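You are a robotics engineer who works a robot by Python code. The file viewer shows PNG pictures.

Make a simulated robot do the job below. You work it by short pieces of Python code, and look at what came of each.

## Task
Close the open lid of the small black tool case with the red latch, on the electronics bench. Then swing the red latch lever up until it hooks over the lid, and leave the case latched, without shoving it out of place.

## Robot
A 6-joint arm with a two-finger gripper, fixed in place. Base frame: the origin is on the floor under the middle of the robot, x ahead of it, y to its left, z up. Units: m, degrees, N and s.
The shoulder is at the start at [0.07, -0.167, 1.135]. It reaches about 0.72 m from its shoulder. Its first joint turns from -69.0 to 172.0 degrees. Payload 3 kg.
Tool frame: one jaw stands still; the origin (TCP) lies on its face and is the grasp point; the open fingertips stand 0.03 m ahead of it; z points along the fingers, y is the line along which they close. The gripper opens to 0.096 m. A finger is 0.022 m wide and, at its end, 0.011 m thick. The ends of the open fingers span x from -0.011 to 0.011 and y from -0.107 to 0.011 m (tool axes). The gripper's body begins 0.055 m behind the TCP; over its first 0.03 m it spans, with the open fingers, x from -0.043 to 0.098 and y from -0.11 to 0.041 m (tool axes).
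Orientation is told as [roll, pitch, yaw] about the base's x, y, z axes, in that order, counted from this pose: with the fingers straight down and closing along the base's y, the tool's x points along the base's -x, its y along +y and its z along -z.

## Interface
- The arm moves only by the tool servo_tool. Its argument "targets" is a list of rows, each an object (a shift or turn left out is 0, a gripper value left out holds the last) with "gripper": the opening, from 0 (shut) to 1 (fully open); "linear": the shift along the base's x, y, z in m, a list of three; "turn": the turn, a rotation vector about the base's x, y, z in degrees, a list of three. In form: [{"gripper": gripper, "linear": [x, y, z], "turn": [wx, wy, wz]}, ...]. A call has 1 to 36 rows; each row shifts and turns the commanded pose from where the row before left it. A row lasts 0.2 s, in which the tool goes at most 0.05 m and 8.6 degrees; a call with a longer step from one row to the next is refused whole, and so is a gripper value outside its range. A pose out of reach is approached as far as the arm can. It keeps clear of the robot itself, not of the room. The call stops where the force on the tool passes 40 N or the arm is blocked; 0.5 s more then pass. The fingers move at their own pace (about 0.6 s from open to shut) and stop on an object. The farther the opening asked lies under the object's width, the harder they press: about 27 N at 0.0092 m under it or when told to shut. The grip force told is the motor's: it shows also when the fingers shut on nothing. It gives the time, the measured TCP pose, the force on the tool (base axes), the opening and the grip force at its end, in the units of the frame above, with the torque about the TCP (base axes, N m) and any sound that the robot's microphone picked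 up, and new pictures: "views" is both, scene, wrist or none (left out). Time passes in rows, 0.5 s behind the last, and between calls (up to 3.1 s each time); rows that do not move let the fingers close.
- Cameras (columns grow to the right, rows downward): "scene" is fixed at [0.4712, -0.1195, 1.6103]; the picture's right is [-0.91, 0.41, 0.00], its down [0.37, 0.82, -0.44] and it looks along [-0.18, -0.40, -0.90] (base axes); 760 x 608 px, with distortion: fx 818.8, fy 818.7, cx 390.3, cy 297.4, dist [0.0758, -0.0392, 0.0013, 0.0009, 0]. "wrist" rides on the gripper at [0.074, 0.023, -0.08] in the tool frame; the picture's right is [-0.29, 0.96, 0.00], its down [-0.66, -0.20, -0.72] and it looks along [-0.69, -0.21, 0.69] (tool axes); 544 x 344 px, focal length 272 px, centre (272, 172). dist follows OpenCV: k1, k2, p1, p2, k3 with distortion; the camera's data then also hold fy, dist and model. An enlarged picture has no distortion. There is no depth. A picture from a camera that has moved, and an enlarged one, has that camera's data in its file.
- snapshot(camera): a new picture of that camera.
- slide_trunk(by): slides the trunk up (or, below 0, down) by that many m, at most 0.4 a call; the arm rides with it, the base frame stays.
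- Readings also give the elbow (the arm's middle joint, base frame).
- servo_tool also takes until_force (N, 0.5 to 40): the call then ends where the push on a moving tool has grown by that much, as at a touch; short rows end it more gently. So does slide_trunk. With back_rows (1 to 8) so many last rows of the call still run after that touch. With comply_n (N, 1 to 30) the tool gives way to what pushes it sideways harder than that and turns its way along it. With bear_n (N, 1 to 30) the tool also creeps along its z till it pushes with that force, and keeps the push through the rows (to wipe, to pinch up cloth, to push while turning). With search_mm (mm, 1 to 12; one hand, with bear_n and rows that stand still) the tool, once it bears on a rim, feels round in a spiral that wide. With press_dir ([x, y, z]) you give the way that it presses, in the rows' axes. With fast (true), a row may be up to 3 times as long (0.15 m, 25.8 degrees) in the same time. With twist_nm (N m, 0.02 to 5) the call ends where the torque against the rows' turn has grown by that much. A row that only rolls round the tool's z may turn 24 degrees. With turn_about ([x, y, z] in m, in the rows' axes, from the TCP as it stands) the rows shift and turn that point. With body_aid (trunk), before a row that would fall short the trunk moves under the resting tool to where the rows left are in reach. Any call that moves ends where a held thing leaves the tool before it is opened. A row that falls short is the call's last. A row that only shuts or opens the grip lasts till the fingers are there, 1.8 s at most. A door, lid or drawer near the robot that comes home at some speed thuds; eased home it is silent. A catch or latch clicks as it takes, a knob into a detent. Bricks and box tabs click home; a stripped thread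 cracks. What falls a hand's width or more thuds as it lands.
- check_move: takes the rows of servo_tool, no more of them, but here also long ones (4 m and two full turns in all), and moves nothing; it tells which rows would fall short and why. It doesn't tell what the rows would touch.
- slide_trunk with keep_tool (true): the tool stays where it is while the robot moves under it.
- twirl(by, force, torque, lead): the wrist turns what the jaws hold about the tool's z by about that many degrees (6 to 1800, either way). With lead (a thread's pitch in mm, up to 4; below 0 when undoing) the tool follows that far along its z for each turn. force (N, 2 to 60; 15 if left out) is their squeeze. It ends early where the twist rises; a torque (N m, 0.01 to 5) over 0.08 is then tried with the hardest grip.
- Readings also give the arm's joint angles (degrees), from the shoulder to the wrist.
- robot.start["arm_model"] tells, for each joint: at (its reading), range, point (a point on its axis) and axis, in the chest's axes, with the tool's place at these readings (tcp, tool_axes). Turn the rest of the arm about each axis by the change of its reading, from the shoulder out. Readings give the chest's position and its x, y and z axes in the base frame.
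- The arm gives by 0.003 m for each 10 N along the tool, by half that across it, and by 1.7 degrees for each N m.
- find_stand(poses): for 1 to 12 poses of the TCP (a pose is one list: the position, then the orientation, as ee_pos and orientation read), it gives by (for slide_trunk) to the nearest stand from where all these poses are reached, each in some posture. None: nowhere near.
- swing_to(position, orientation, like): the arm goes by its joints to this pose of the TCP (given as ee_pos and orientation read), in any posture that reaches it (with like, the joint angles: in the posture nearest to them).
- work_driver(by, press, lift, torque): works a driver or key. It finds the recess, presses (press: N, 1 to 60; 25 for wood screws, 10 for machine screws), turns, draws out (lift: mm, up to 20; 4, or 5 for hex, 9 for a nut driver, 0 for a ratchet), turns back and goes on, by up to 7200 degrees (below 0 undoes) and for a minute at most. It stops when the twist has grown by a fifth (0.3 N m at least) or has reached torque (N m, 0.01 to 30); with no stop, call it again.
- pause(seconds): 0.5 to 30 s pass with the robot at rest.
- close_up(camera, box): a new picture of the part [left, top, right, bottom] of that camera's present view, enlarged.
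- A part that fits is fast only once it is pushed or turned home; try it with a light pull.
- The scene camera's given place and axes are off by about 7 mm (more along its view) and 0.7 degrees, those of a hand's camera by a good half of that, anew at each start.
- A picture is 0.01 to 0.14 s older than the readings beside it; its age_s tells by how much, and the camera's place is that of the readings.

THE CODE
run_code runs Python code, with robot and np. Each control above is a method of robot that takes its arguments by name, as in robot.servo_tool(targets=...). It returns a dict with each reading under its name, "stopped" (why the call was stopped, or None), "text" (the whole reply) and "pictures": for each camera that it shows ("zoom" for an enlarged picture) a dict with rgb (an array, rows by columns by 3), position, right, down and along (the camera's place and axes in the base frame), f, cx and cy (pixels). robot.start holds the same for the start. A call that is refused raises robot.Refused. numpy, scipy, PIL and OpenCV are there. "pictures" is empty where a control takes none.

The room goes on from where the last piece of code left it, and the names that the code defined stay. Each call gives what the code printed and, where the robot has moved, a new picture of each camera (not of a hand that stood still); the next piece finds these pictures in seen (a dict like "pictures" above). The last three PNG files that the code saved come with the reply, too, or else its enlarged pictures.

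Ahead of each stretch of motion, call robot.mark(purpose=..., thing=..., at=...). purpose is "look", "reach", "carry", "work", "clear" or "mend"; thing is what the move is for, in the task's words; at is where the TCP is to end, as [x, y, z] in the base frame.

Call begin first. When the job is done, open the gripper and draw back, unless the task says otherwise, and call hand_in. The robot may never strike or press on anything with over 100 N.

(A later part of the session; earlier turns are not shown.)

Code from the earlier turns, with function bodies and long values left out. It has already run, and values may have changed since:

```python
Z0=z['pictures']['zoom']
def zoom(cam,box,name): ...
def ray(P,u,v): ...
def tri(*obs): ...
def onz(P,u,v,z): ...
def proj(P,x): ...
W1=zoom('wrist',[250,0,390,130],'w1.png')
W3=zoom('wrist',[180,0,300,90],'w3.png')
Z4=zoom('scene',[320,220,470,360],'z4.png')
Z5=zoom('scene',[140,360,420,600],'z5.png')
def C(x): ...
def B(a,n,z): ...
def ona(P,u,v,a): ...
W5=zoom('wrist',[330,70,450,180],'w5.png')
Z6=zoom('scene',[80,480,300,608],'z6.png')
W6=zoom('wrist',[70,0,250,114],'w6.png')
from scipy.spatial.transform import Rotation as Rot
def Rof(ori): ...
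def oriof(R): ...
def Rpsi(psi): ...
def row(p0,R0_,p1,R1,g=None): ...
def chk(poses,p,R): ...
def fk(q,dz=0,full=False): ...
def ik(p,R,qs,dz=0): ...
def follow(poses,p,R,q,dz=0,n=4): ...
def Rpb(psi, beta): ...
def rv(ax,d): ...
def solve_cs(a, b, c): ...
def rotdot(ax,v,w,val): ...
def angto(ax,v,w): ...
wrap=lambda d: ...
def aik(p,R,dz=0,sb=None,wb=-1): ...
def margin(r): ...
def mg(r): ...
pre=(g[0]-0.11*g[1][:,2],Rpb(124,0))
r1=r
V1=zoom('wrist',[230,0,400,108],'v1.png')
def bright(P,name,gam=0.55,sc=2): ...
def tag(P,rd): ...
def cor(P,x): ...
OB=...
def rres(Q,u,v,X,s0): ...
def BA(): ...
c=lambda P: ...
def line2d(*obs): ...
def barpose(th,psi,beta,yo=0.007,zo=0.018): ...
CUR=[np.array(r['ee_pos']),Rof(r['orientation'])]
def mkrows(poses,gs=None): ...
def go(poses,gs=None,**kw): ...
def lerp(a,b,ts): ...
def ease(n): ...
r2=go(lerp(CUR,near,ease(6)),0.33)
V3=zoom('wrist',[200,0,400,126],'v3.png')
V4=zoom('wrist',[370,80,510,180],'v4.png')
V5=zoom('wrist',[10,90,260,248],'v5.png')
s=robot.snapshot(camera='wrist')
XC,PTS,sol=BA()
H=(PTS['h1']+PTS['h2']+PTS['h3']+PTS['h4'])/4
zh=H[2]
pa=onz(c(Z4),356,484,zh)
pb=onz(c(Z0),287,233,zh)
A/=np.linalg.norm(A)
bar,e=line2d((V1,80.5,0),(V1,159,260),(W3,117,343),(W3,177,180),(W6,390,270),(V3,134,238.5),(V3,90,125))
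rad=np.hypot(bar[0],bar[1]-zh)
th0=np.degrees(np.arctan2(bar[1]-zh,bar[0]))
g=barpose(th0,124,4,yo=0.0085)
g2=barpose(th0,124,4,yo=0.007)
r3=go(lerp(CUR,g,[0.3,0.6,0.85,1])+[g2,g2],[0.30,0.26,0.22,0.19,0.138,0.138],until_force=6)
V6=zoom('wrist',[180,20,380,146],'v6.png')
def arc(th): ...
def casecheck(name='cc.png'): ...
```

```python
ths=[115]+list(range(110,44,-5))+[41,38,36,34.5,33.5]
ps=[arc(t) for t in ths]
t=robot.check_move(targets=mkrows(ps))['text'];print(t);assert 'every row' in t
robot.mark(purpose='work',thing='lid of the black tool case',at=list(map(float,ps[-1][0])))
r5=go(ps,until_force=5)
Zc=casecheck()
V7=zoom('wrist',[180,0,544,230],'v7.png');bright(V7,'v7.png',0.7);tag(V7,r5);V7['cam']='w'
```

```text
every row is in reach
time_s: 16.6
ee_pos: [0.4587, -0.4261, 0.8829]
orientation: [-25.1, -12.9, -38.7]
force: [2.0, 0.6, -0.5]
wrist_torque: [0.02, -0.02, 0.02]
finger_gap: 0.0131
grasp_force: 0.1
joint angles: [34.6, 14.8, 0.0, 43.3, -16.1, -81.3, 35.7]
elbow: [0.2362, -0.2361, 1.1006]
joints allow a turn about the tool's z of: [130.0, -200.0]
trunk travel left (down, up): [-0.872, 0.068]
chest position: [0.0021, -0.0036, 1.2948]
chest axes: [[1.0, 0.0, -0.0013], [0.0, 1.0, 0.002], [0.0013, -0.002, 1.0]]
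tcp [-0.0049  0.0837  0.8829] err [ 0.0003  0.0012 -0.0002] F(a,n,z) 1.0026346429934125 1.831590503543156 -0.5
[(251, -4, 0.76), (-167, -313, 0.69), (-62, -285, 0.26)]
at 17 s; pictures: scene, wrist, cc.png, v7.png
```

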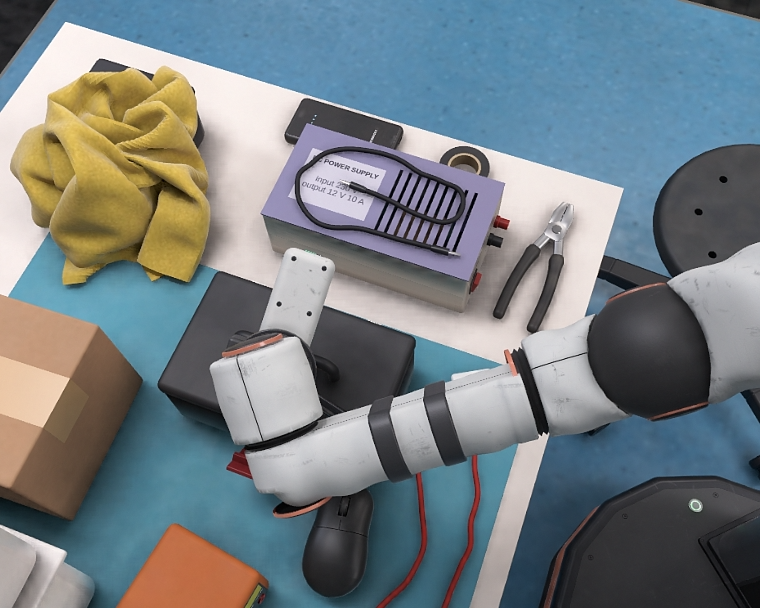

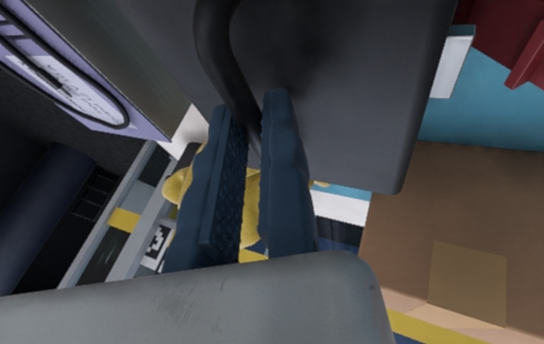

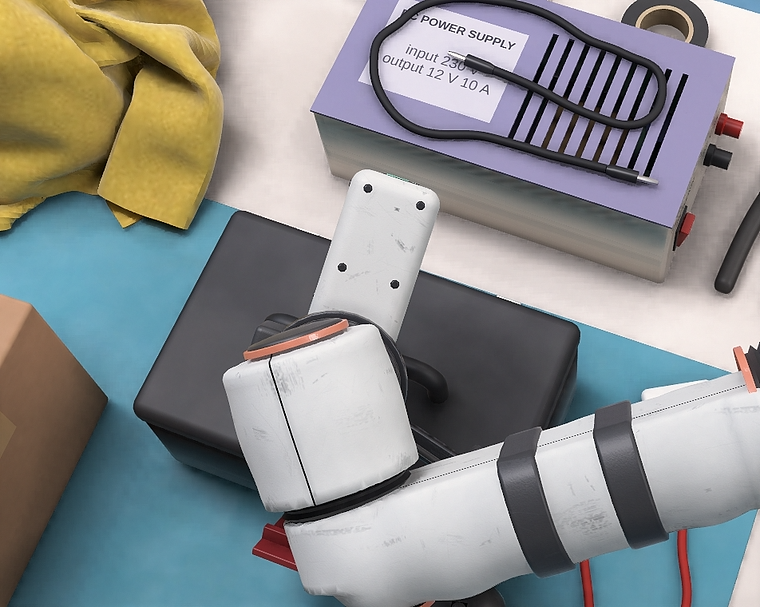

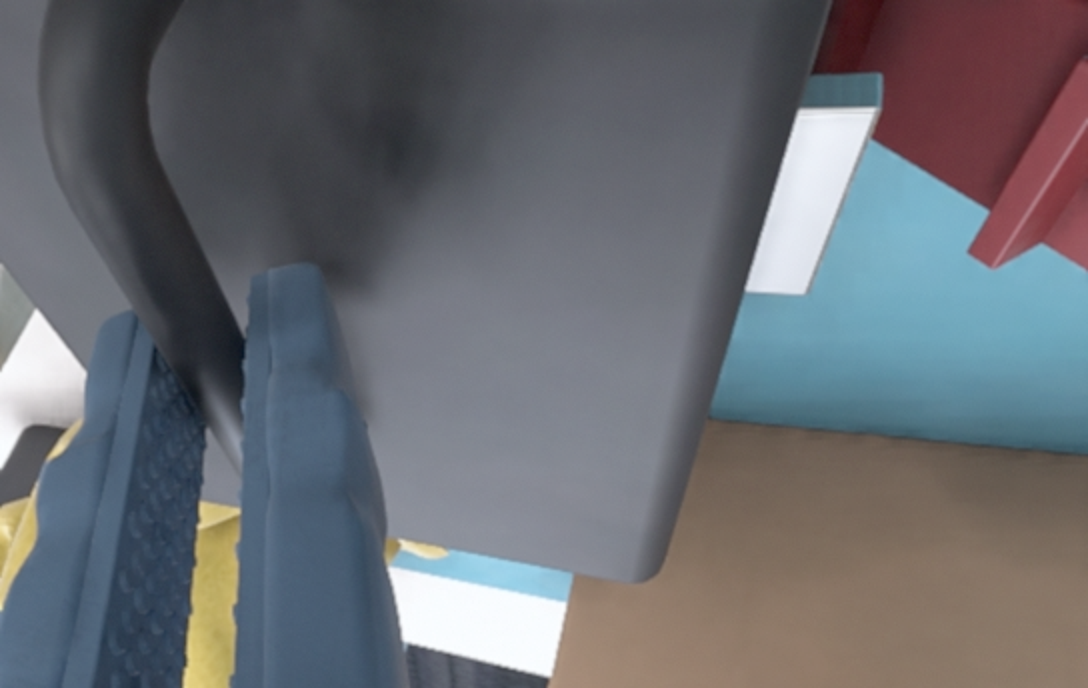

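```python
def lidpt(X,d):  # turn closed by d degrees
    return H+Rot.from_rotvec(-A*np.radians(d)).apply(X-H)
for d in (98,99,100,101,102,103):
    print(d,C(lidpt(PTS['k_nb'],d)),[2*proj(c(V7),lidpt(PTS[k],d)) for k in('k_nb','k_fb','k_nf')])
print([2*proj(c(V7),PTS[k]) for k in('hk_ff','hk_fb','hk_fbase','hk_nb')])
Z9=zoom('scene',[145,340,245,420],'z9.png');bright(Z9,'z9.png',0.6,1)
Z10=zoom('scene',[340,300,450,388],'z10.png');bright(Z10,'z10.png',0.6,1)
```

```text
98 [-0.0165  0.1476  0.8375] [array([875.154, 131.049]), array([802.223 , 316.8353]), array([882.0644,  94.9391])]
99 [-0.0165  0.1478  0.835 ] [array([878.667, 115.253]), array([805.4924, 303.2066]), array([884.432 ,  79.7722])]
100 [-0.0165  0.148   0.8324] [array([881.6478,  99.7413]), array([808.3623, 289.7378]), array([886.2938,  64.9028])]
101 [-0.0165  0.1481  0.8298] [array([884.1088,  84.5202]), array([810.8392, 276.4359]), array([887.6628,  50.3354])]
102 [-0.0165  0.1482  0.8272] [array([886.0623,  69.5948]), array([812.93  , 263.3072]), array([888.5521,  36.0738])]
103 [-0.0165  0.1482  0.8246] [array([887.5212,  54.9699]), array([814.6417, 250.3578]), array([888.9749,  22.1213])]
[array([997.644 , 256.3924]), array([974.2229, 243.2688]), array([1047.6122,  233.4615]), array([1094.8955,   49.3774])]
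at 17 s; pictures: z9.png, z10.png
```

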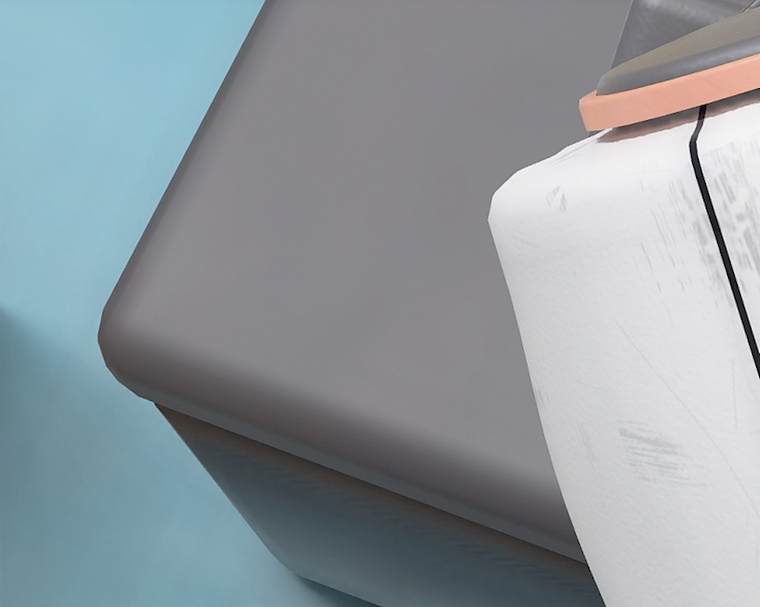

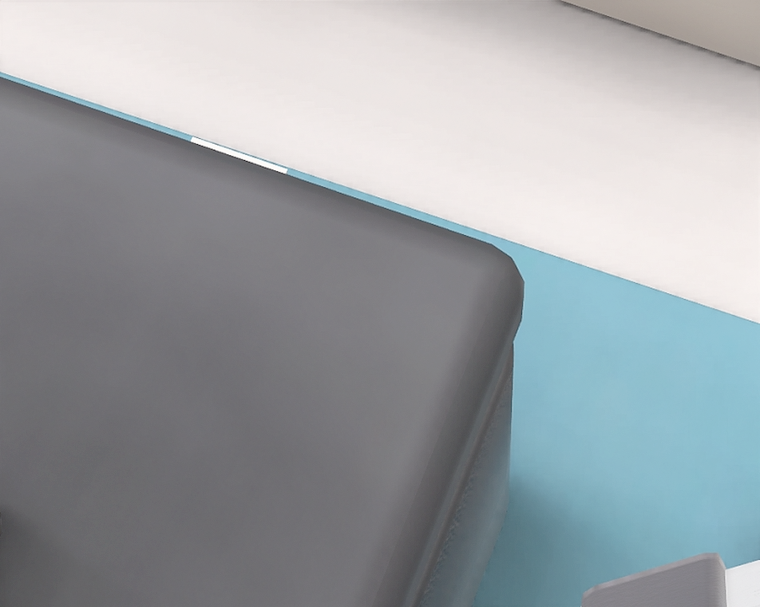

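```python
ps=[arc(t) for t in (32.5,31.5,30.5,29.8)]
robot.mark(purpose='work',thing='lid of the black tool case',at=list(map(float,ps[-1][0])))
r6=go(ps,[0.138,0.138,0.19,0.25],until_force=6)
V8=zoom('wrist',[180,0,544,230],'v8.png');bright(V8,'v8.png',0.7);tag(V8,r6);V8['cam']='w'
for d in (100,101,102,103):
    print(d,C(lidpt(PTS['k_nb'],d)),[2*proj(c(V8),lidpt(PTS[k],d)) for k in('k_nb','k_fb','k_nf')])
print([2*proj(c(V8),PTS[k]) for k in('hk_ff','hk_fb','hk_fbase','hk_nb')])
```

```text
time_s: 18.4
ee_pos: [0.4606, -0.4266, 0.8769]
orientation: [-27.5, -12.6, -38.2]
force: [0.1, -0.2, 0.2]
wrist_torque: [-0.03, 0.0, 0.0]
finger_gap: 0.0241
grasp_force: 0.0
joint angles: [38.2, 13.6, 0.0, 34.9, -19.7, -78.4, 37.2]
elbow: [0.247, -0.2257, 1.1124]
joints allow a turn about the tool's z of: [130.0, -210.0]
trunk travel left (down, up): [-0.872, 0.068]
chest position: [0.0017, -0.0035, 1.2948]
chest axes: [[1.0, 0.0, -0.001], [0.0, 1.0, 0.002], [0.001, -0.002, 1.0]]
tcp [-0.0032  0.0847  0.8769] err [ 0.     -0.0017 -0.0011] F(a,n,z) 0.2116381658415884 -0.07217538887465999 0.2
100 [-0.0165  0.148   0.8324] [array([906.1827, 150.9196]), array([824.0784, 338.3393]), array([913.2108, 113.1595])]
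101 [-0.0165  0.1481  0.8298] [array([909.7413, 134.3802]), array([827.4435, 324.1894]), array([915.5644,  97.2893])]
102 [-0.0165  0.1482  0.8272] [array([912.7401, 118.1437]), array([830.3924, 310.2062]), array([917.3872,  81.7358])]
103 [-0.0165  0.1482  0.8246] [array([915.1924, 102.2165]), array([832.9321, 296.3971]), array([918.6933,  66.5038])]
[array([1026.6687,  311.4077]), array([1002.4167,  296.18  ]), array([1081.3277,  289.1601]), array([1138.9359,  104.5169])]
at 18 s; pictures: scene, wrist, v8.png
```

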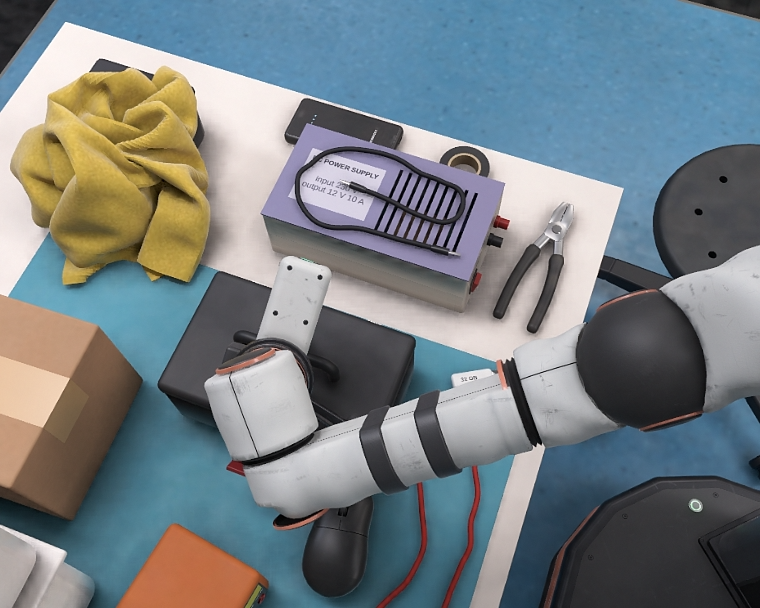

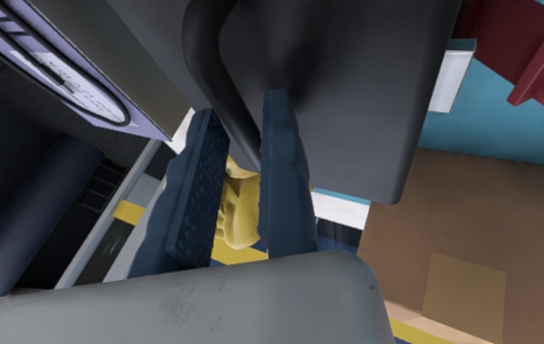

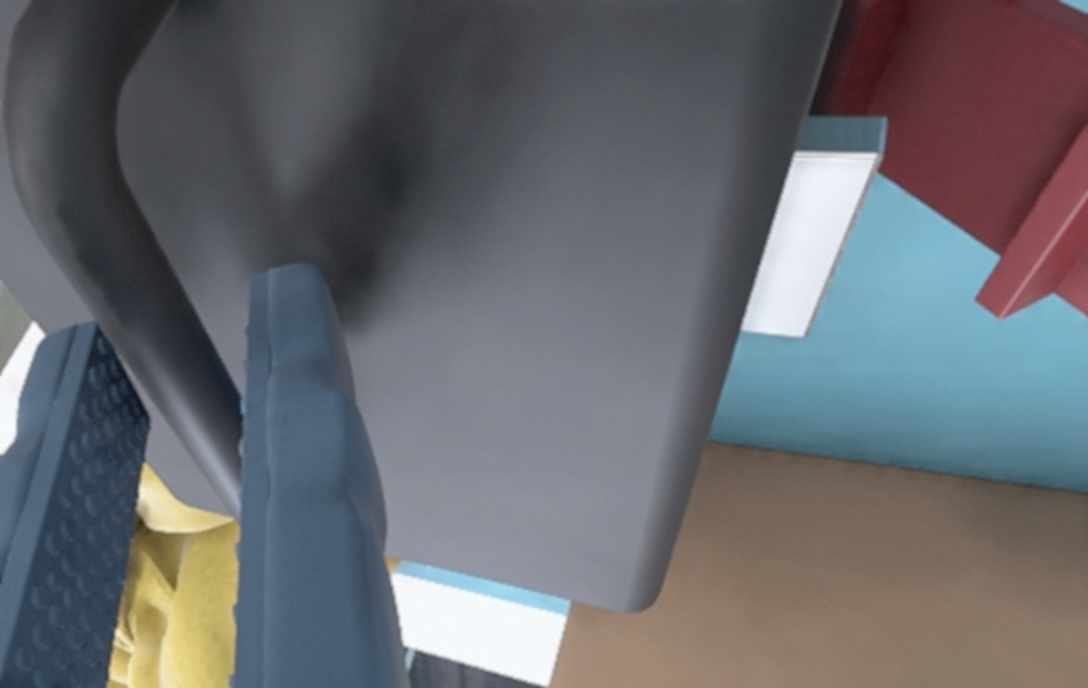

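```python
for nm,o in dict(or1=((c(Z6),325,308),(c(W5),168,232)),or2=((c(Z6),615,475),(c(W5),300,122)),orb=((c(Z6),650,520),(c(W5),272,66)),wheel=((c(Z5),543,370),(c(W1),410,143))).items():
    x,e=tri(*o);print(nm,C(x),np.round(e,4))
cp=np.array([0,-0.012,0.022])
def cpose(n,z,psi=80,beta=22,a=0):
    Rr=Rpb(psi,beta);return B(a,n,z)-Rr@cp,Rr
PV=np.array([0.1455,0.7955]);LR=0.0513
def lev(al,**k): return cpose(PV[0]+LR*np.cos(np.radians(al)),PV[1]+LR*np.sin(np.radians(al)),**k)
for psi in (76,80,84):
    for beta in (18,22,26):
        print(psi,beta,[mg(aik(*x,0.158,-1)) for x in (cpose(0.198,0.824,psi,beta),lev(36,psi=psi,beta=beta),lev(60,psi=psi,beta=beta),lev(84,psi=psi,beta=beta))])
print(C(CUR[0]+CUR[1]@cp))
import cv2
def shift(z,ref,box):
    x0,y0,x1,y1=box;t=ref['rgb'][y0:y1,x0:x1];X0=max(0,x0-60);Y0=max(0,y0-60)
    m=cv2.matchTemplate(z['rgb'][Y0:y1+60,X0:x1+60],t,cv2.TM_CCOEFF_NORMED);_,s,_,l=cv2.minMaxLoc(m);return (l[0]+X0-x0,l[1]+Y0-y0,round(s,3))
z=robot.close_up(camera='scene',box=[340,300,450,388])['pictures']['zoom'];print(shift(z,Z10,(450,230,550,360)))
z=robot.close_up(camera='scene',box=[145,340,245,420])['pictures']['zoom'];print(shift(z,Z9,(80,270,150,410)),shift(z,Z9,(200,480,330,590)))
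```

```text
or1 [0.041  0.2484 0.8226] [0.0019 0.0019]
or2 [-0.0523  0.2612  0.8222] [0.0009 0.0009]
orb [-0.0534  0.2649  0.7599] [0.0006 0.0006]
wheel [-0.097   0.1731  0.7843] [0.0001 0.0001]
76 18 [None, None, (36, 17), (31, 29)]
76 22 [None, None, (36, 26), (31, 36)]
76 26 [(26, 5), (35, 18), (37, 32), (33, 41)]
80 18 [None, None, (34, 25), (30, 35)]
80 22 [(29, 9), (37, 19), (35, 32), (32, 40)]
80 26 [(35, 20), (36, 26), (37, 38), (34, 45)]
84 18 [(29, 8), (39, 18), (34, 31), (30, 39)]
84 22 [(37, 21), (39, 27), (35, 37), (32, 44)]
84 26 [(37, 28), (38, 32), (37, 42), (34, 48)]
[0.0021 0.0644 0.8633]
(0, 0, 1.0)
(0, 0, 0.999) (0, 0, 0.999)
at 18 s; pictures: 054_zoom.png, 055_zoom.png
```

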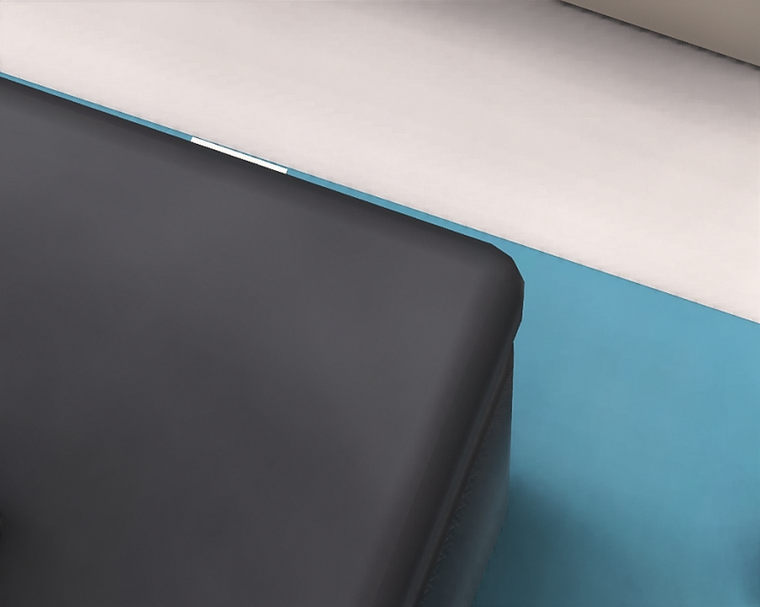

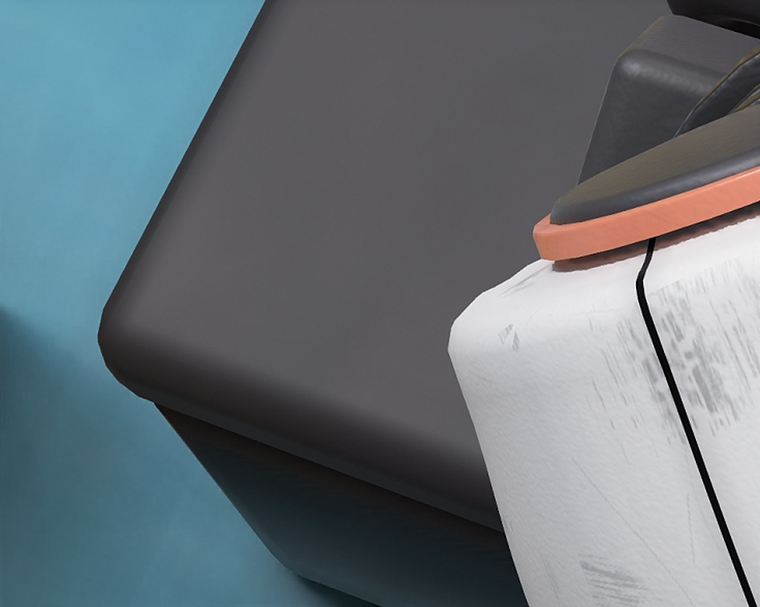

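```python
PS,BE=82,24
way=[(0.070,0.875,63,14.5,0.002),(0.082,0.893,66,16,0.001),(0.105,0.901,70,18,0),(0.14,0.898,74,20,0),(0.175,0.885,78,22,0),(0.196,0.865,81,23.5,0),(0.2,0.846,PS,BE,0),(0.199,0.832,PS,BE,0),(0.197,0.825,PS,BE,0)]
ps=[cpose(*w) for w in way];gs=[0.25,0.25,0.15,0.05,0,0,0,0,0]
print([mg(aik(*x,0.158,-1)) for x in ps])
t=robot.check_move(targets=mkrows(ps+[lev(a,psi=PS,beta=BE) for a in (36,60,85)]))['text'];print(t);assert 'every row' in t
robot.mark(purpose='reach',thing='red latch lever',at=list(map(float,ps[-1][0])))
r7=go(ps,gs)
V9=zoom('wrist',[100,0,340,152],'v9.png');bright(V9,'v9.png',0.6);tag(V9,r7);V9['cam']='w'
print([(k,2*proj(c(V9),PTS[k])) for k in('lt_n','lt_f','hk_nf','hk_nb')],[2*proj(c(V9),lidpt(PTS[k],100.3)) for k in('k_nb','k_fb','k_nf')])
Za=zoom('scene',[180,380,340,508],'za.png')
```

```text
[(18, 36), (15, 45), (14, 49), (18, 48), (24, 43), (32, 37), (37, 31), (36, 25), (36, 22)]
every row is in reach
time_s: 20.8
ee_pos: [0.5456, -0.3299, 0.844]
orientation: [-9.0, -23.9, -41.0]
force: [-1.0, 0.9, 0.5]
wrist_torque: [0.01, 0.01, -0.02]
finger_gap: 0.0
grasp_force: 21.6
joint angles: [46.3, 4.3, 0.0, 17.1, -23.9, -52.6, 53.0]
elbow: [0.2776, -0.1858, 1.1334]
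joints allow a turn about the tool's z of: [120.0, -220.0]
trunk travel left (down, up): [-0.872, 0.068]
chest position: [0.0018, -0.0006, 1.2954]
chest axes: [[1.0, 0.0, -0.001], [0.0, 1.0, 0.0017], [0.001, -0.0017, 1.0]]
tcp [-0.0106  0.2132  0.844 ] err [-0.0001  0.0023  0.0008] F(a,n,z) -1.3439595842371457 -0.06142178715339821 0.5
[('lt_n', array([496.406, 538.051])), ('lt_f', array([615.9228, 656.1876])), ('hk_nf', array([366.3097, 528.9021])), ('hk_nb', array([352.4313, 506.1989]))] [array([150.6132, 604.0132]), array([336.996, 716.035]), array([159.6374, 552.3995])]
at 21 s; pictures: scene, wrist, v9.png, za.png
```

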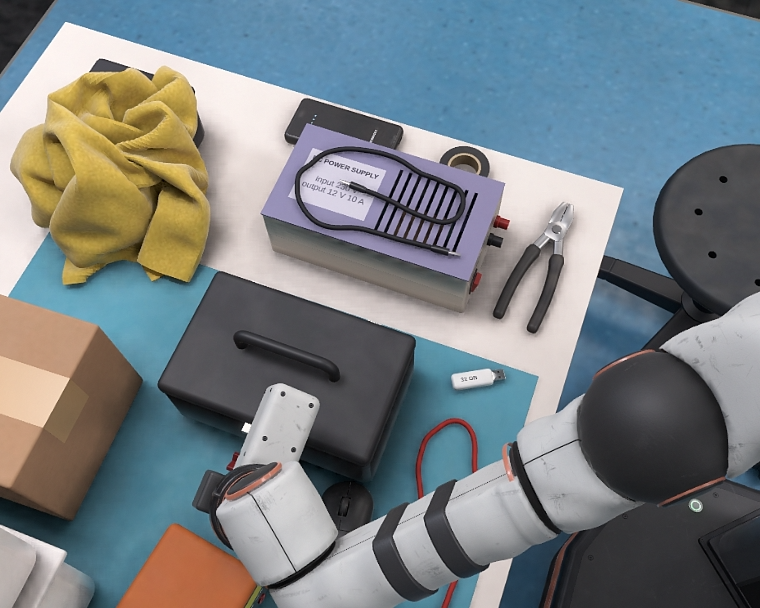

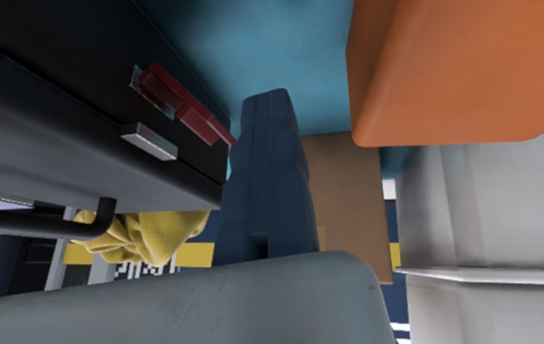

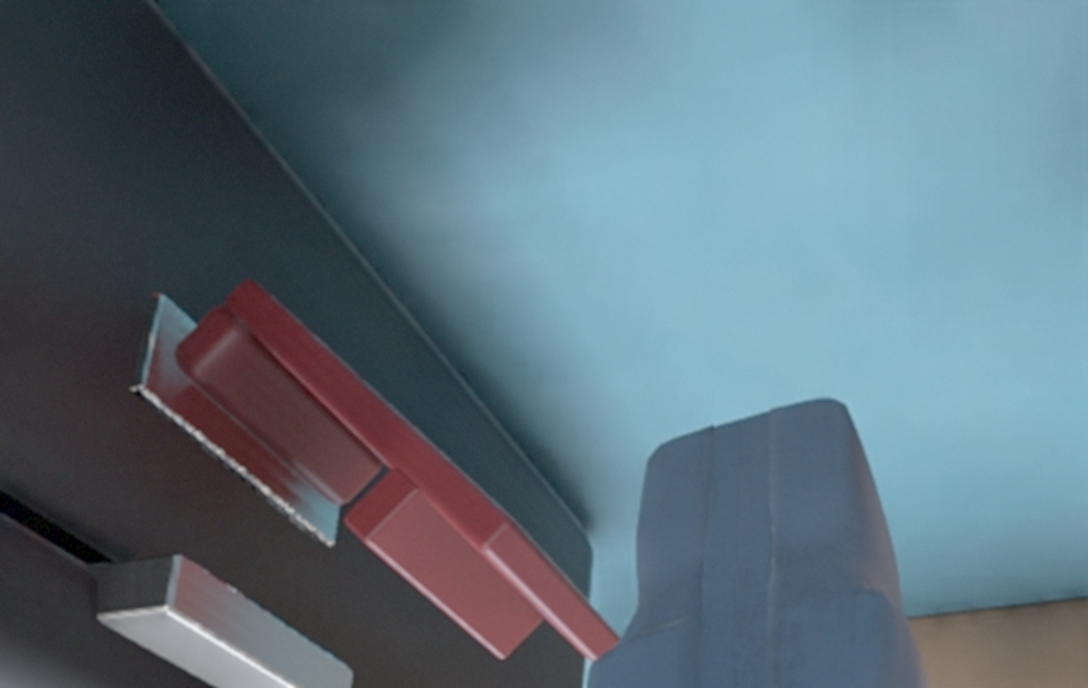

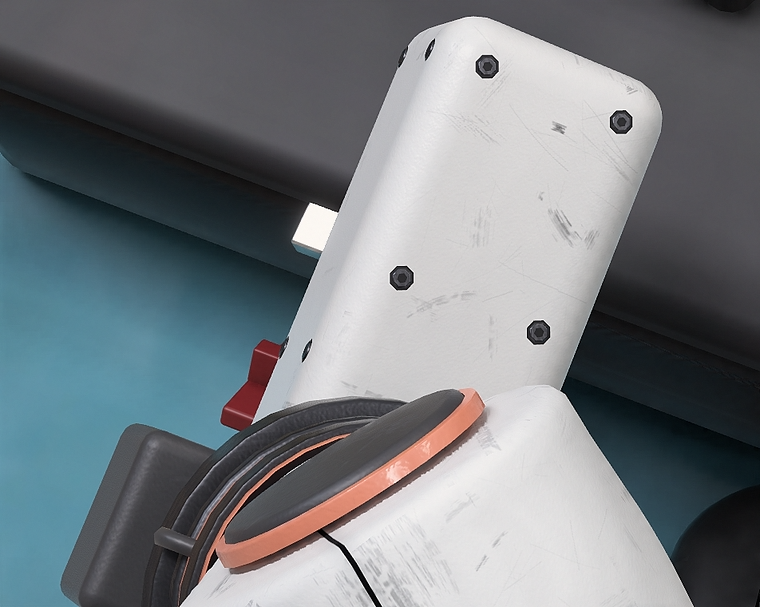

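```python
Q={}
for nm,(u,v,a) in dict(tip_in=(484,549,-.015),tip_out=(508,521,-.015),root_out=(248,278,-.015),root_in=(224,303,-.015),kn_top_in=(173,352,-.015),kn_top2=(195,384,-.015),kn_base2=(247,332,-.015),hk_under_base=(395,467,-.015),hk_under_tip=(343,518,-.015),hk_top_tip=(364,541,-.015),k_top=(170,609,-.016),k_bot=(178,556,-.016),k_top_in=(97,617,-.016),pl_top=(140,386,-.0175),pl_bot=(160,295,-.0175)).items():
    Q[nm]=C(ona(c(V9),u/2,v/2,a));print(nm,Q[nm])
V10=zoom('wrist',[0,30,200,156],'v10.png');bright(V10,'v10.png',0.45);tag(V10,r7);V10['cam']='w'
Zb=zoom('scene',[330,400,430,490],'zb.png');bright(Zb,'zb.png',0.5,1)
Zb2=zoom('scene',[340,320,440,410],'zb2.png');bright(Zb2,'zb2.png',0.5,1)
```

```text
tip_in [-0.015   0.1841  0.8294]
tip_out [-0.015   0.1863  0.8267]
root_out [-0.015   0.1511  0.7912]
root_in [-0.015   0.1485  0.794 ]
kn_top_in [-0.015   0.1428  0.7994]
kn_top2 [-0.015   0.1467  0.8043]
kn_base2 [-0.015   0.1523  0.7986]
hk_under_base [-0.015   0.1732  0.8188]
hk_under_tip [-0.015   0.168   0.8238]
hk_top_tip [-0.015   0.1708  0.8268]
k_top [-0.016   0.15    0.8321]
k_bot [-0.016   0.1498  0.8262]
k_top_in [-0.016   0.1411  0.832 ]
pl_top [-0.0175  0.142   0.8054]
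pl_bot [-0.0175  0.1421  0.7936]
at 21 s; pictures: v10.png, zb.png, zb2.png
```

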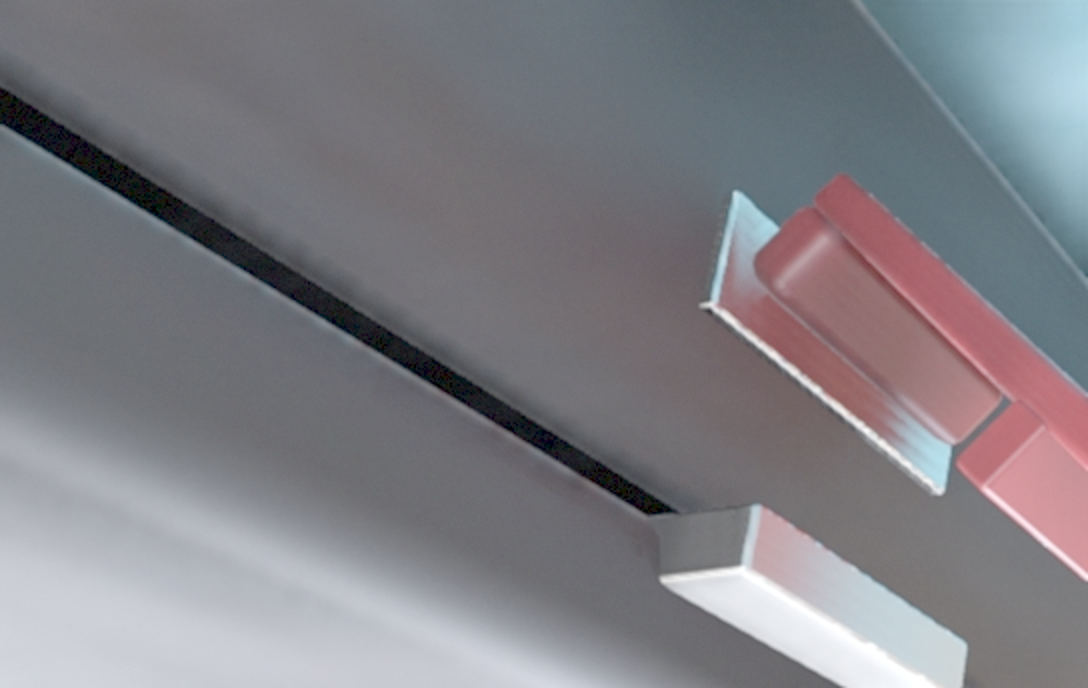

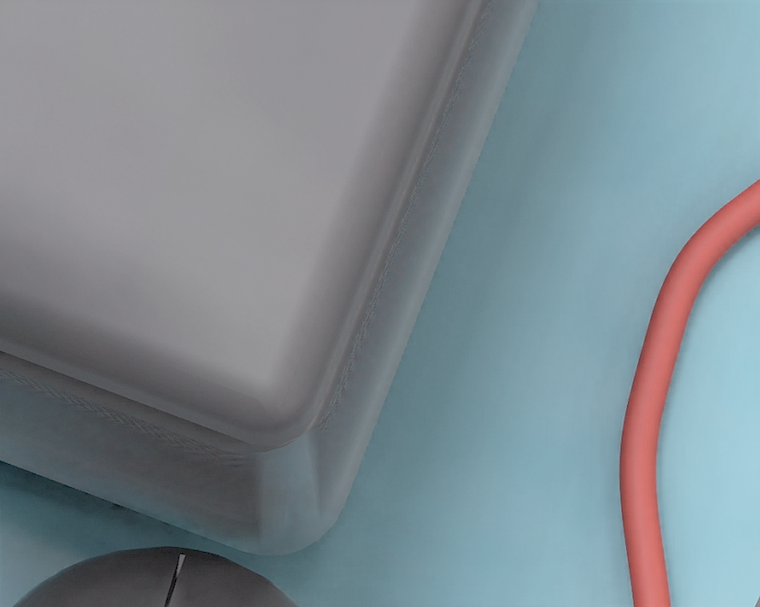

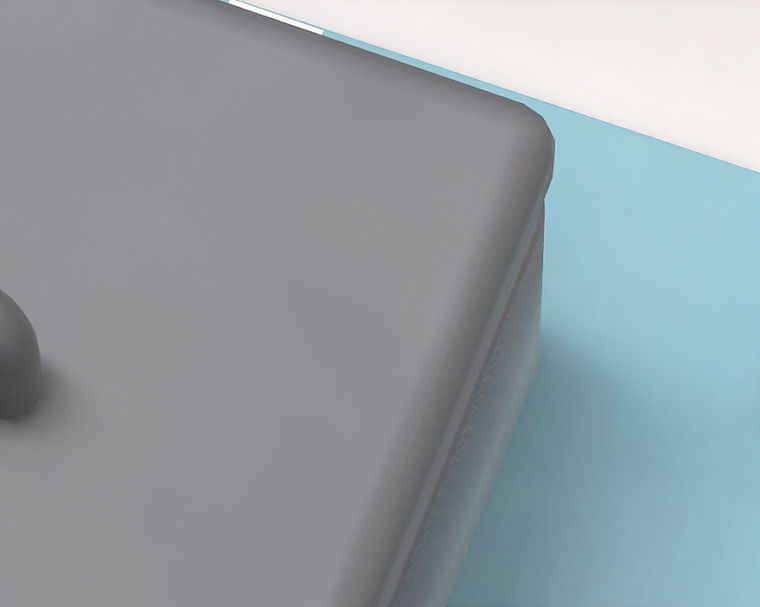

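```python
PV=np.array([0.146,0.798]);LR=0.049
REF={k:robot.close_up(camera='scene',box=b)['pictures']['zoom'] for k,b in dict(a=[340,300,450,388],b=[145,340,245,420]).items()}
def moved():
    z=robot.close_up(camera='scene',box=[340,300,450,388])['pictures']['zoom'];s1=shift(z,REF['a'],(450,230,550,360))
    z=robot.close_up(camera='scene',box=[145,340,245,420])['pictures']['zoom'];s2=shift(z,REF['b'],(80,270,150,410))
    print('case shift px (0.17 mm each)',s1,s2)
CUR[0]=(CUR[0]+ps[-1][0])/2
L=lambda a:lev(a,psi=PS,beta=BE)
ps=[cpose(0.191,0.8245,PS,BE)]+[L(a) for a in (35,40,45,50,55,60,64,67)]
robot.mark(purpose='work',thing='red latch lever',at=list(map(float,L(81)[0])))
r8=go(ps,until_force=4)
moved()
V11=zoom('wrist',[150,30,310,170],'v11.png');bright(V11,'v11.png',0.55);tag(V11,r8);V11['cam']='w'
```

```text
time_s: 23.0
ee_pos: [0.5239, -0.3555, 0.8609]
orientation: [-8.9, -23.6, -40.9]
force: [0.9, 0.6, 0.3]
wrist_torque: [0.02, 0.0, 0.01]
finger_gap: 0.0
grasp_force: 20.5
joint angles: [33.6, 7.7, 0.0, 44.0, -16.6, -65.2, 44.6]
elbow: [0.2393, -0.2039, 1.0922]
joints allow a turn about the tool's z of: [120.0, -210.0]
trunk travel left (down, up): [-0.872, 0.068]
chest position: [0.0017, -0.0006, 1.2954]
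chest axes: [[1.0, 0.0, -0.001], [0.0, 1.0, 0.0016], [0.001, -0.0016, 1.0]]
tcp [-0.0081  0.1798  0.8609] err [ 0.0006 -0.0006 -0.0004] F(a,n,z) 0.21945896709341522 1.0591684293644195 0.3
case shift px (0.17 mm each) (0, 0, 0.999) (0, 0, 0.999)
at 23 s; pictures: scene, wrist, v11.png
```

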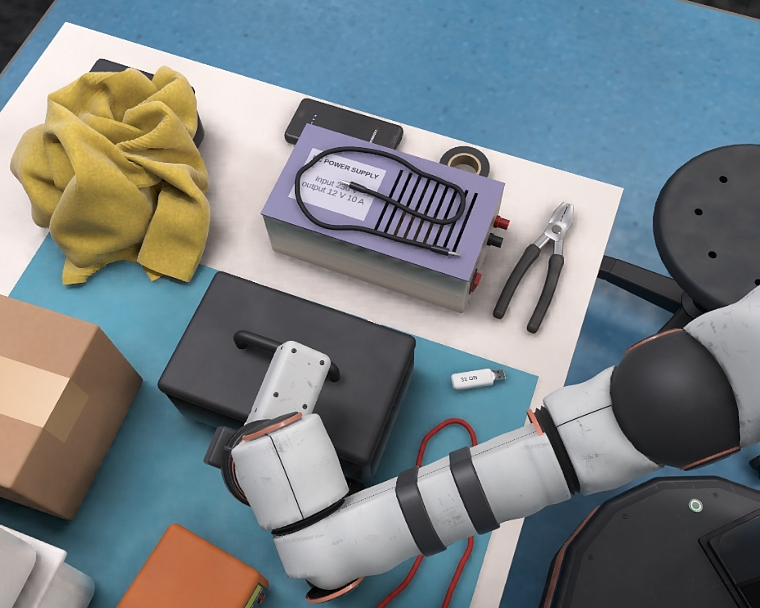

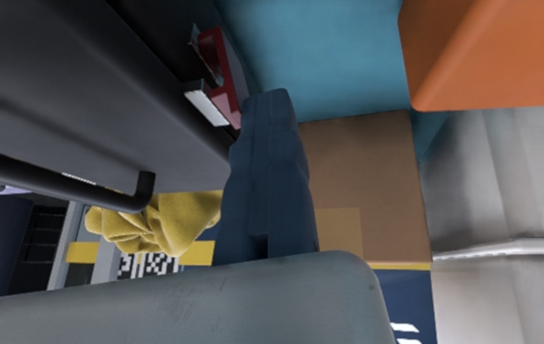

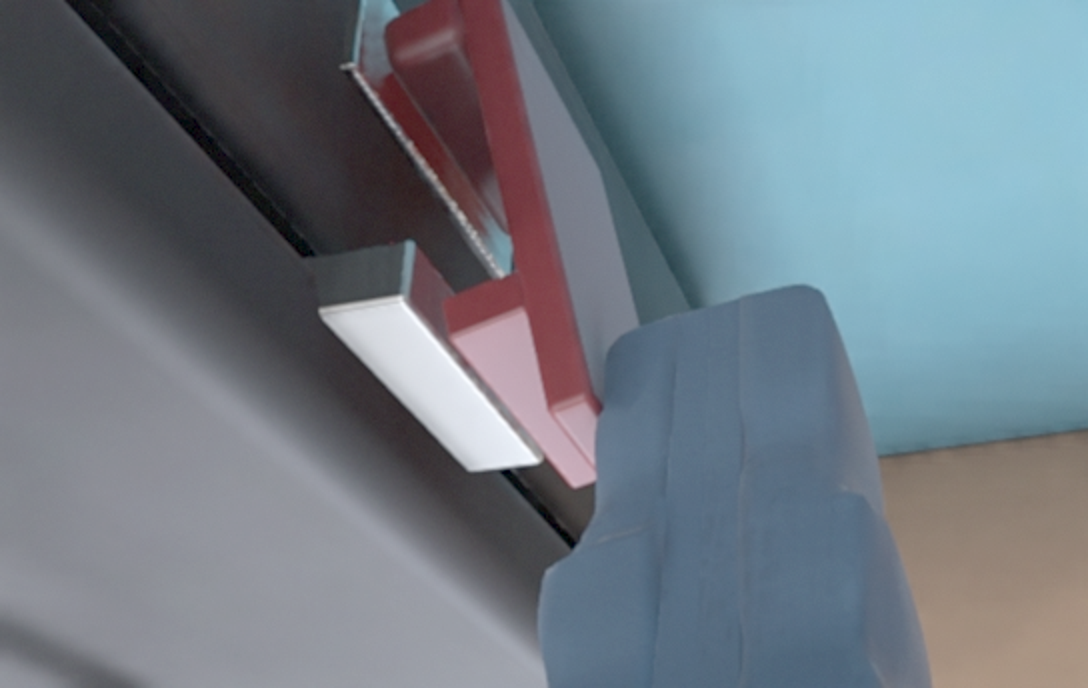

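```python
Q2={}
for nm,(u,v,a) in dict(tip_in=(551,411,-.015),tip_out=(590,395,-.015),hk_under_base=(516,274,-.015),hk_under_tip=(440,300,-.015),hk_top_tip=(451,336,-.015),k_top=(406,298,-.016),k_bot=(413,241,-.016),k_top_in=(319,311,-.016),pl_top=(355,66,-.0175),k_far=(543,463,.016),hk_top_far=(573,489,.015)).items():
    Q2[nm]=C(ona(c(V11),u/2,v/2,a));print(nm,Q2[nm])
d=Q2['tip_in']-Q2['hk_under_base'];print(np.degrees(np.arctan2(d[2],d[1])))
# pivot from the two lever poses, relative to keeper corner
ks=['tip_in','tip_out','hk_under_base','hk_under_tip','hk_top_tip']
P1=np.array([complex(*(Q[k]-Q['k_top'])[1:]) for k in ks]);P2=np.array([complex(*(Q2[k]-Q2['k_top'])[1:]) for k in ks])
w=np.sum((P2-P2.mean())*np.conj(P1-P1.mean()));w/=abs(w);pv=(P2.mean()-w*P1.mean())/(1-w);print(np.degrees(np.angle(w)),pv)
for dd in(0,4,8,12,16,18):print(dd,np.round(pv+(P2[3]-pv)*np.exp(1j*np.radians(dd)),4),np.round(pv+(P2[1]-pv)*np.exp(1j*np.radians(dd)),4))
```

```text
tip_in [-0.015   0.1629  0.8438]
tip_out [-0.015   0.1665  0.8428]
hk_under_base [-0.015   0.1584  0.829 ]
hk_under_tip [-0.015   0.1509  0.8305]
hk_top_tip [-0.015   0.1525  0.8346]
k_top [-0.016   0.148   0.8305]
k_bot [-0.016   0.1481  0.8242]
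k_top_in [-0.016   0.1389  0.8303]
pl_top [-0.0175  0.1403  0.8033]
k_far [0.016  0.1475 0.8305]
hk_top_far [0.015  0.1518 0.8348]
73.2092024975271
29.408322340062092 (-0.005875782184286514-0.031610453032839644j)
0 (0.0029+0j) (0.0184+0.0123j)
4 (0.0007+0.0006j) (0.0153+0.0139j)
8 (-0.0016+0.001j) (0.0121+0.0152j)
12 (-0.0038+0.0012j) (0.0088+0.0164j)
16 (-0.0061+0.0012j) (0.0054+0.0173j)
18 (-0.0073+0.0012j) (0.0037+0.0177j)
at 23 s; pictures: none, as the robot has not moved
```

```python
CUR[0]=(CUR[0]+ps[-1][0])/2
ps=[cpose(n,z,PS,BE) for n,z in [(0.163,0.8438),(0.1605,0.8443),(0.158,0.8445),(0.156,0.8445)]]
robot.mark(purpose='work',thing='red latch lever',at=list(map(float,cpose(0.152,0.8445,PS,BE)[0])))
r9=go(ps+[ps[-1]]*2,until_force=5)
moved()
V12=zoom('wrist',[150,20,310,160],'v12.png');bright(V12,'v12.png',0.55);tag(V12,r9);V12['cam']='w'
```

```text
time_s: 24.4
ee_pos: [0.5158, -0.3634, 0.8614]
orientation: [-8.9, -23.6, -41.0]
force: [0.1, 0.9, -1.1]
mean force: [0.29, 0.07, 0.14]
wrist_torque: [-0.01, 0.01, 0.0]
finger_gap: 0.0
grasp_force: 21.3
joint angles: [31.6, 8.7, 0.0, 47.5, -15.3, -66.6, 43.7]
elbow: [0.2309, -0.206, 1.0869]
joints allow a turn about the tool's z of: [120.0, -210.0]
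trunk travel left (down, up): [-0.872, 0.068]
chest position: [0.0017, -0.0009, 1.2954]
chest axes: [[1.0, -0.0001, -0.001], [0.0001, 1.0, 0.0018], [0.001, -0.0018, 1.0]]
heard: click
tcp [-0.0083  0.1684  0.8614] err [-0.0011 -0.002  -0.0013] F(a,n,z) -0.5607839083371489 0.7110002870253381 -1.1
case shift px (0.17 mm each) (0, 0, 0.999) (0, 0, 0.998)
at 24 s; pictures: scene, wrist, v12.png
```

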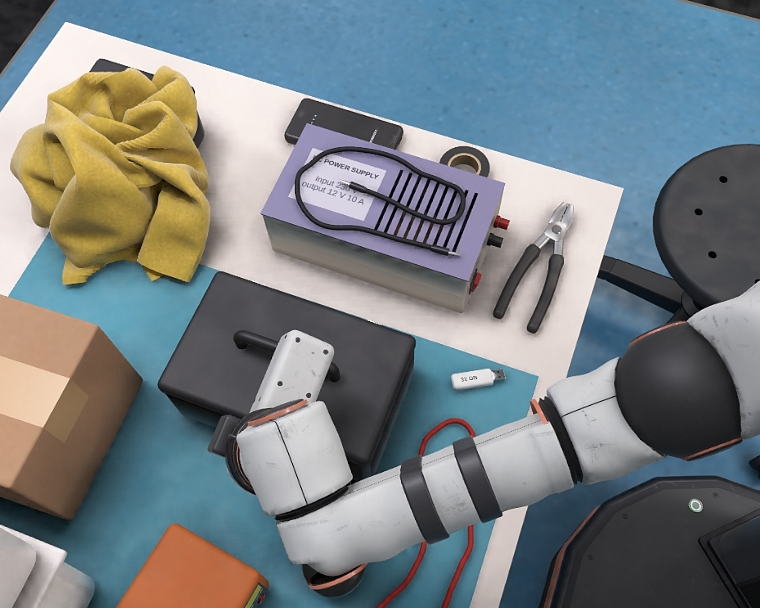

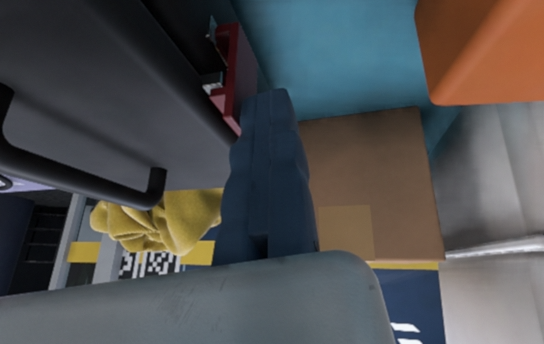

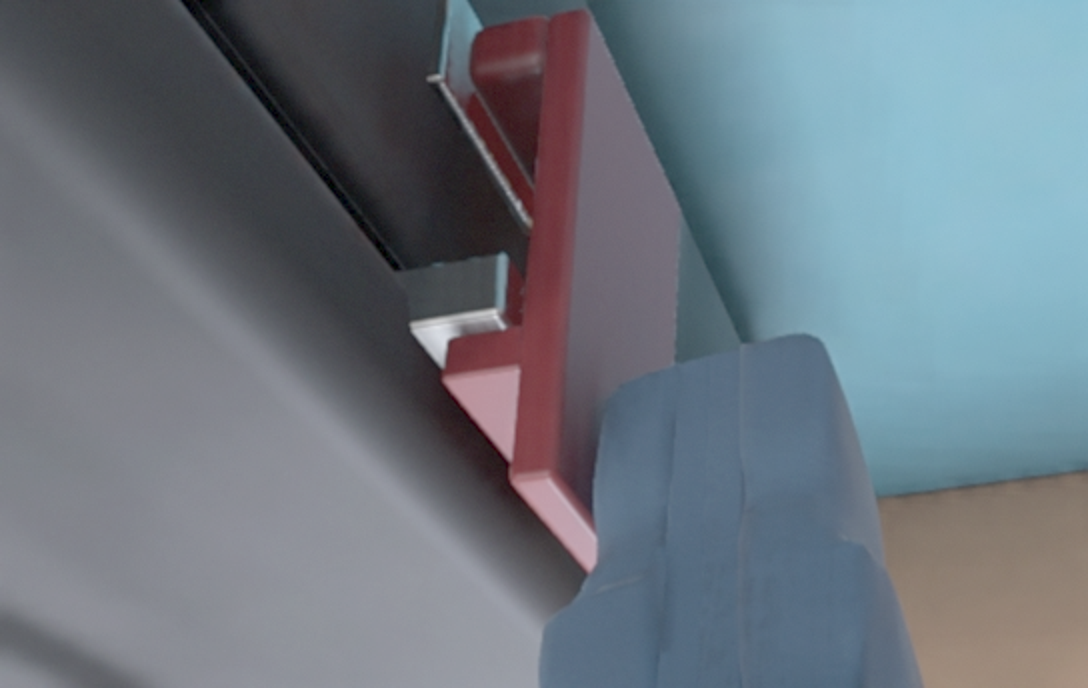

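```python
Q3={}
for nm,(u,v,a) in dict(tip_in=(509,480,-.015),tip_out=(550,473,-.015),root_in=(549,16,-.015),root_out=(588,9,-.015),hk_under_tip=(449,339,-.015),hk_under_base=(522,327,-.015),k_top=(499,311,-.016),k_bot=(505,253,-.016),k_top_in=(410,325,-.016),pl_top=(440,78,-.0175),pl_top_in=(427,79,-.0175)).items():
    Q3[nm]=C(ona(c(V12),u/2,v/2,a));print(nm,Q3[nm])
for s in('in','out'):
    d=Q3['tip_'+s]-Q3['root_'+s];d0=Q['tip_'+s]-Q['root_'+s];print(np.degrees(np.arctan2(d[2],d[1])),np.degrees(np.arctan2(d0[2],d0[1])))
```

```text
tip_in [-0.015   0.1518  0.8493]
tip_out [-0.015   0.1555  0.8492]
root_in [-0.015   0.1521  0.7993]
root_out [-0.015   0.1561  0.7996]
hk_under_tip [-0.015   0.1449  0.8343]
hk_under_base [-0.015   0.1519  0.8343]
k_top [-0.016   0.1501  0.833 ]
k_bot [-0.016   0.1502  0.8269]
k_top_in [-0.016   0.1414  0.8329]
pl_top [-0.0175  0.1427  0.8069]
pl_top_in [-0.0175  0.1413  0.8066]
90.32508056903987 44.85376038488583
90.6848250329664 45.274220883678915
at 24 s; pictures: none, as the robot has not moved
```

```python
way=[(0.163,0.848,82,24,-0.001),(0.174,0.866,82,24,-0.008),(0.183,0.897,82,24,-0.022),(0.19,0.93,82,25,-0.042),(0.197,0.955,82,26,-0.067),(0.202,0.968,82,27,-0.088),(0.204,0.972,82,28,-0.097)]
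ps=[cpose(*w) for w in way];gs=[0,0,0,0.4,0.8,1,1]
print([mg(aik(*x,0.158,-1)) for x in ps])
t=robot.check_move(targets=mkrows(ps))['text'];print(t);assert 'every row' in t
robot.mark(purpose='clear',thing='red latch lever',at=list(map(float,ps[-1][0])))
r10=go(ps,gs)
moved()
Zf=zoom('scene',[140,250,440,490],'zf.png')
Zg=zoom('scene',[200,400,320,496],'zg.png')
Vf=zoom('wrist',[140,40,340,166],'vf.png');bright(Vf,'vf.png',0.6)
```

```text
[(33, 43), (28, 48), (20, 58), (12, 69), (6, 78), (3, 84), (3, 87)]
every row is in reach
time_s: 26.9
ee_pos: [0.4828, -0.2573, 0.9904]
orientation: [-8.6, -27.5, -40.6]
force: [-0.5, 0.8, -0.4]
wrist_torque: [0.01, -0.01, 0.01]
finger_gap: 0.0954
grasp_force: 0.1
joint angles: [21.4, -8.3, 0.0, 90.6, -32.7, -95.4, 36.7]
elbow: [0.1882, -0.1247, 1.0634]
joints allow a turn about the tool's z of: [130.0, -200.0]
trunk travel left (down, up): [-0.872, 0.068]
chest position: [0.0013, -0.0002, 1.2954]
chest axes: [[1.0, 0.0, -0.0007], [0.0, 1.0, 0.0013], [0.0007, -0.0013, 1.0]]
tcp [-0.1063  0.2208  0.9904] err [0.0023 0.0009 0.0008] F(a,n,z) -0.9177504520845349 0.21848136693693668 -0.4
case shift px (0.17 mm each) (0, 0, 0.999) (0, 0, 0.998)
at 27 s; pictures: scene, wrist, zf.png, zg.png, vf.png
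```

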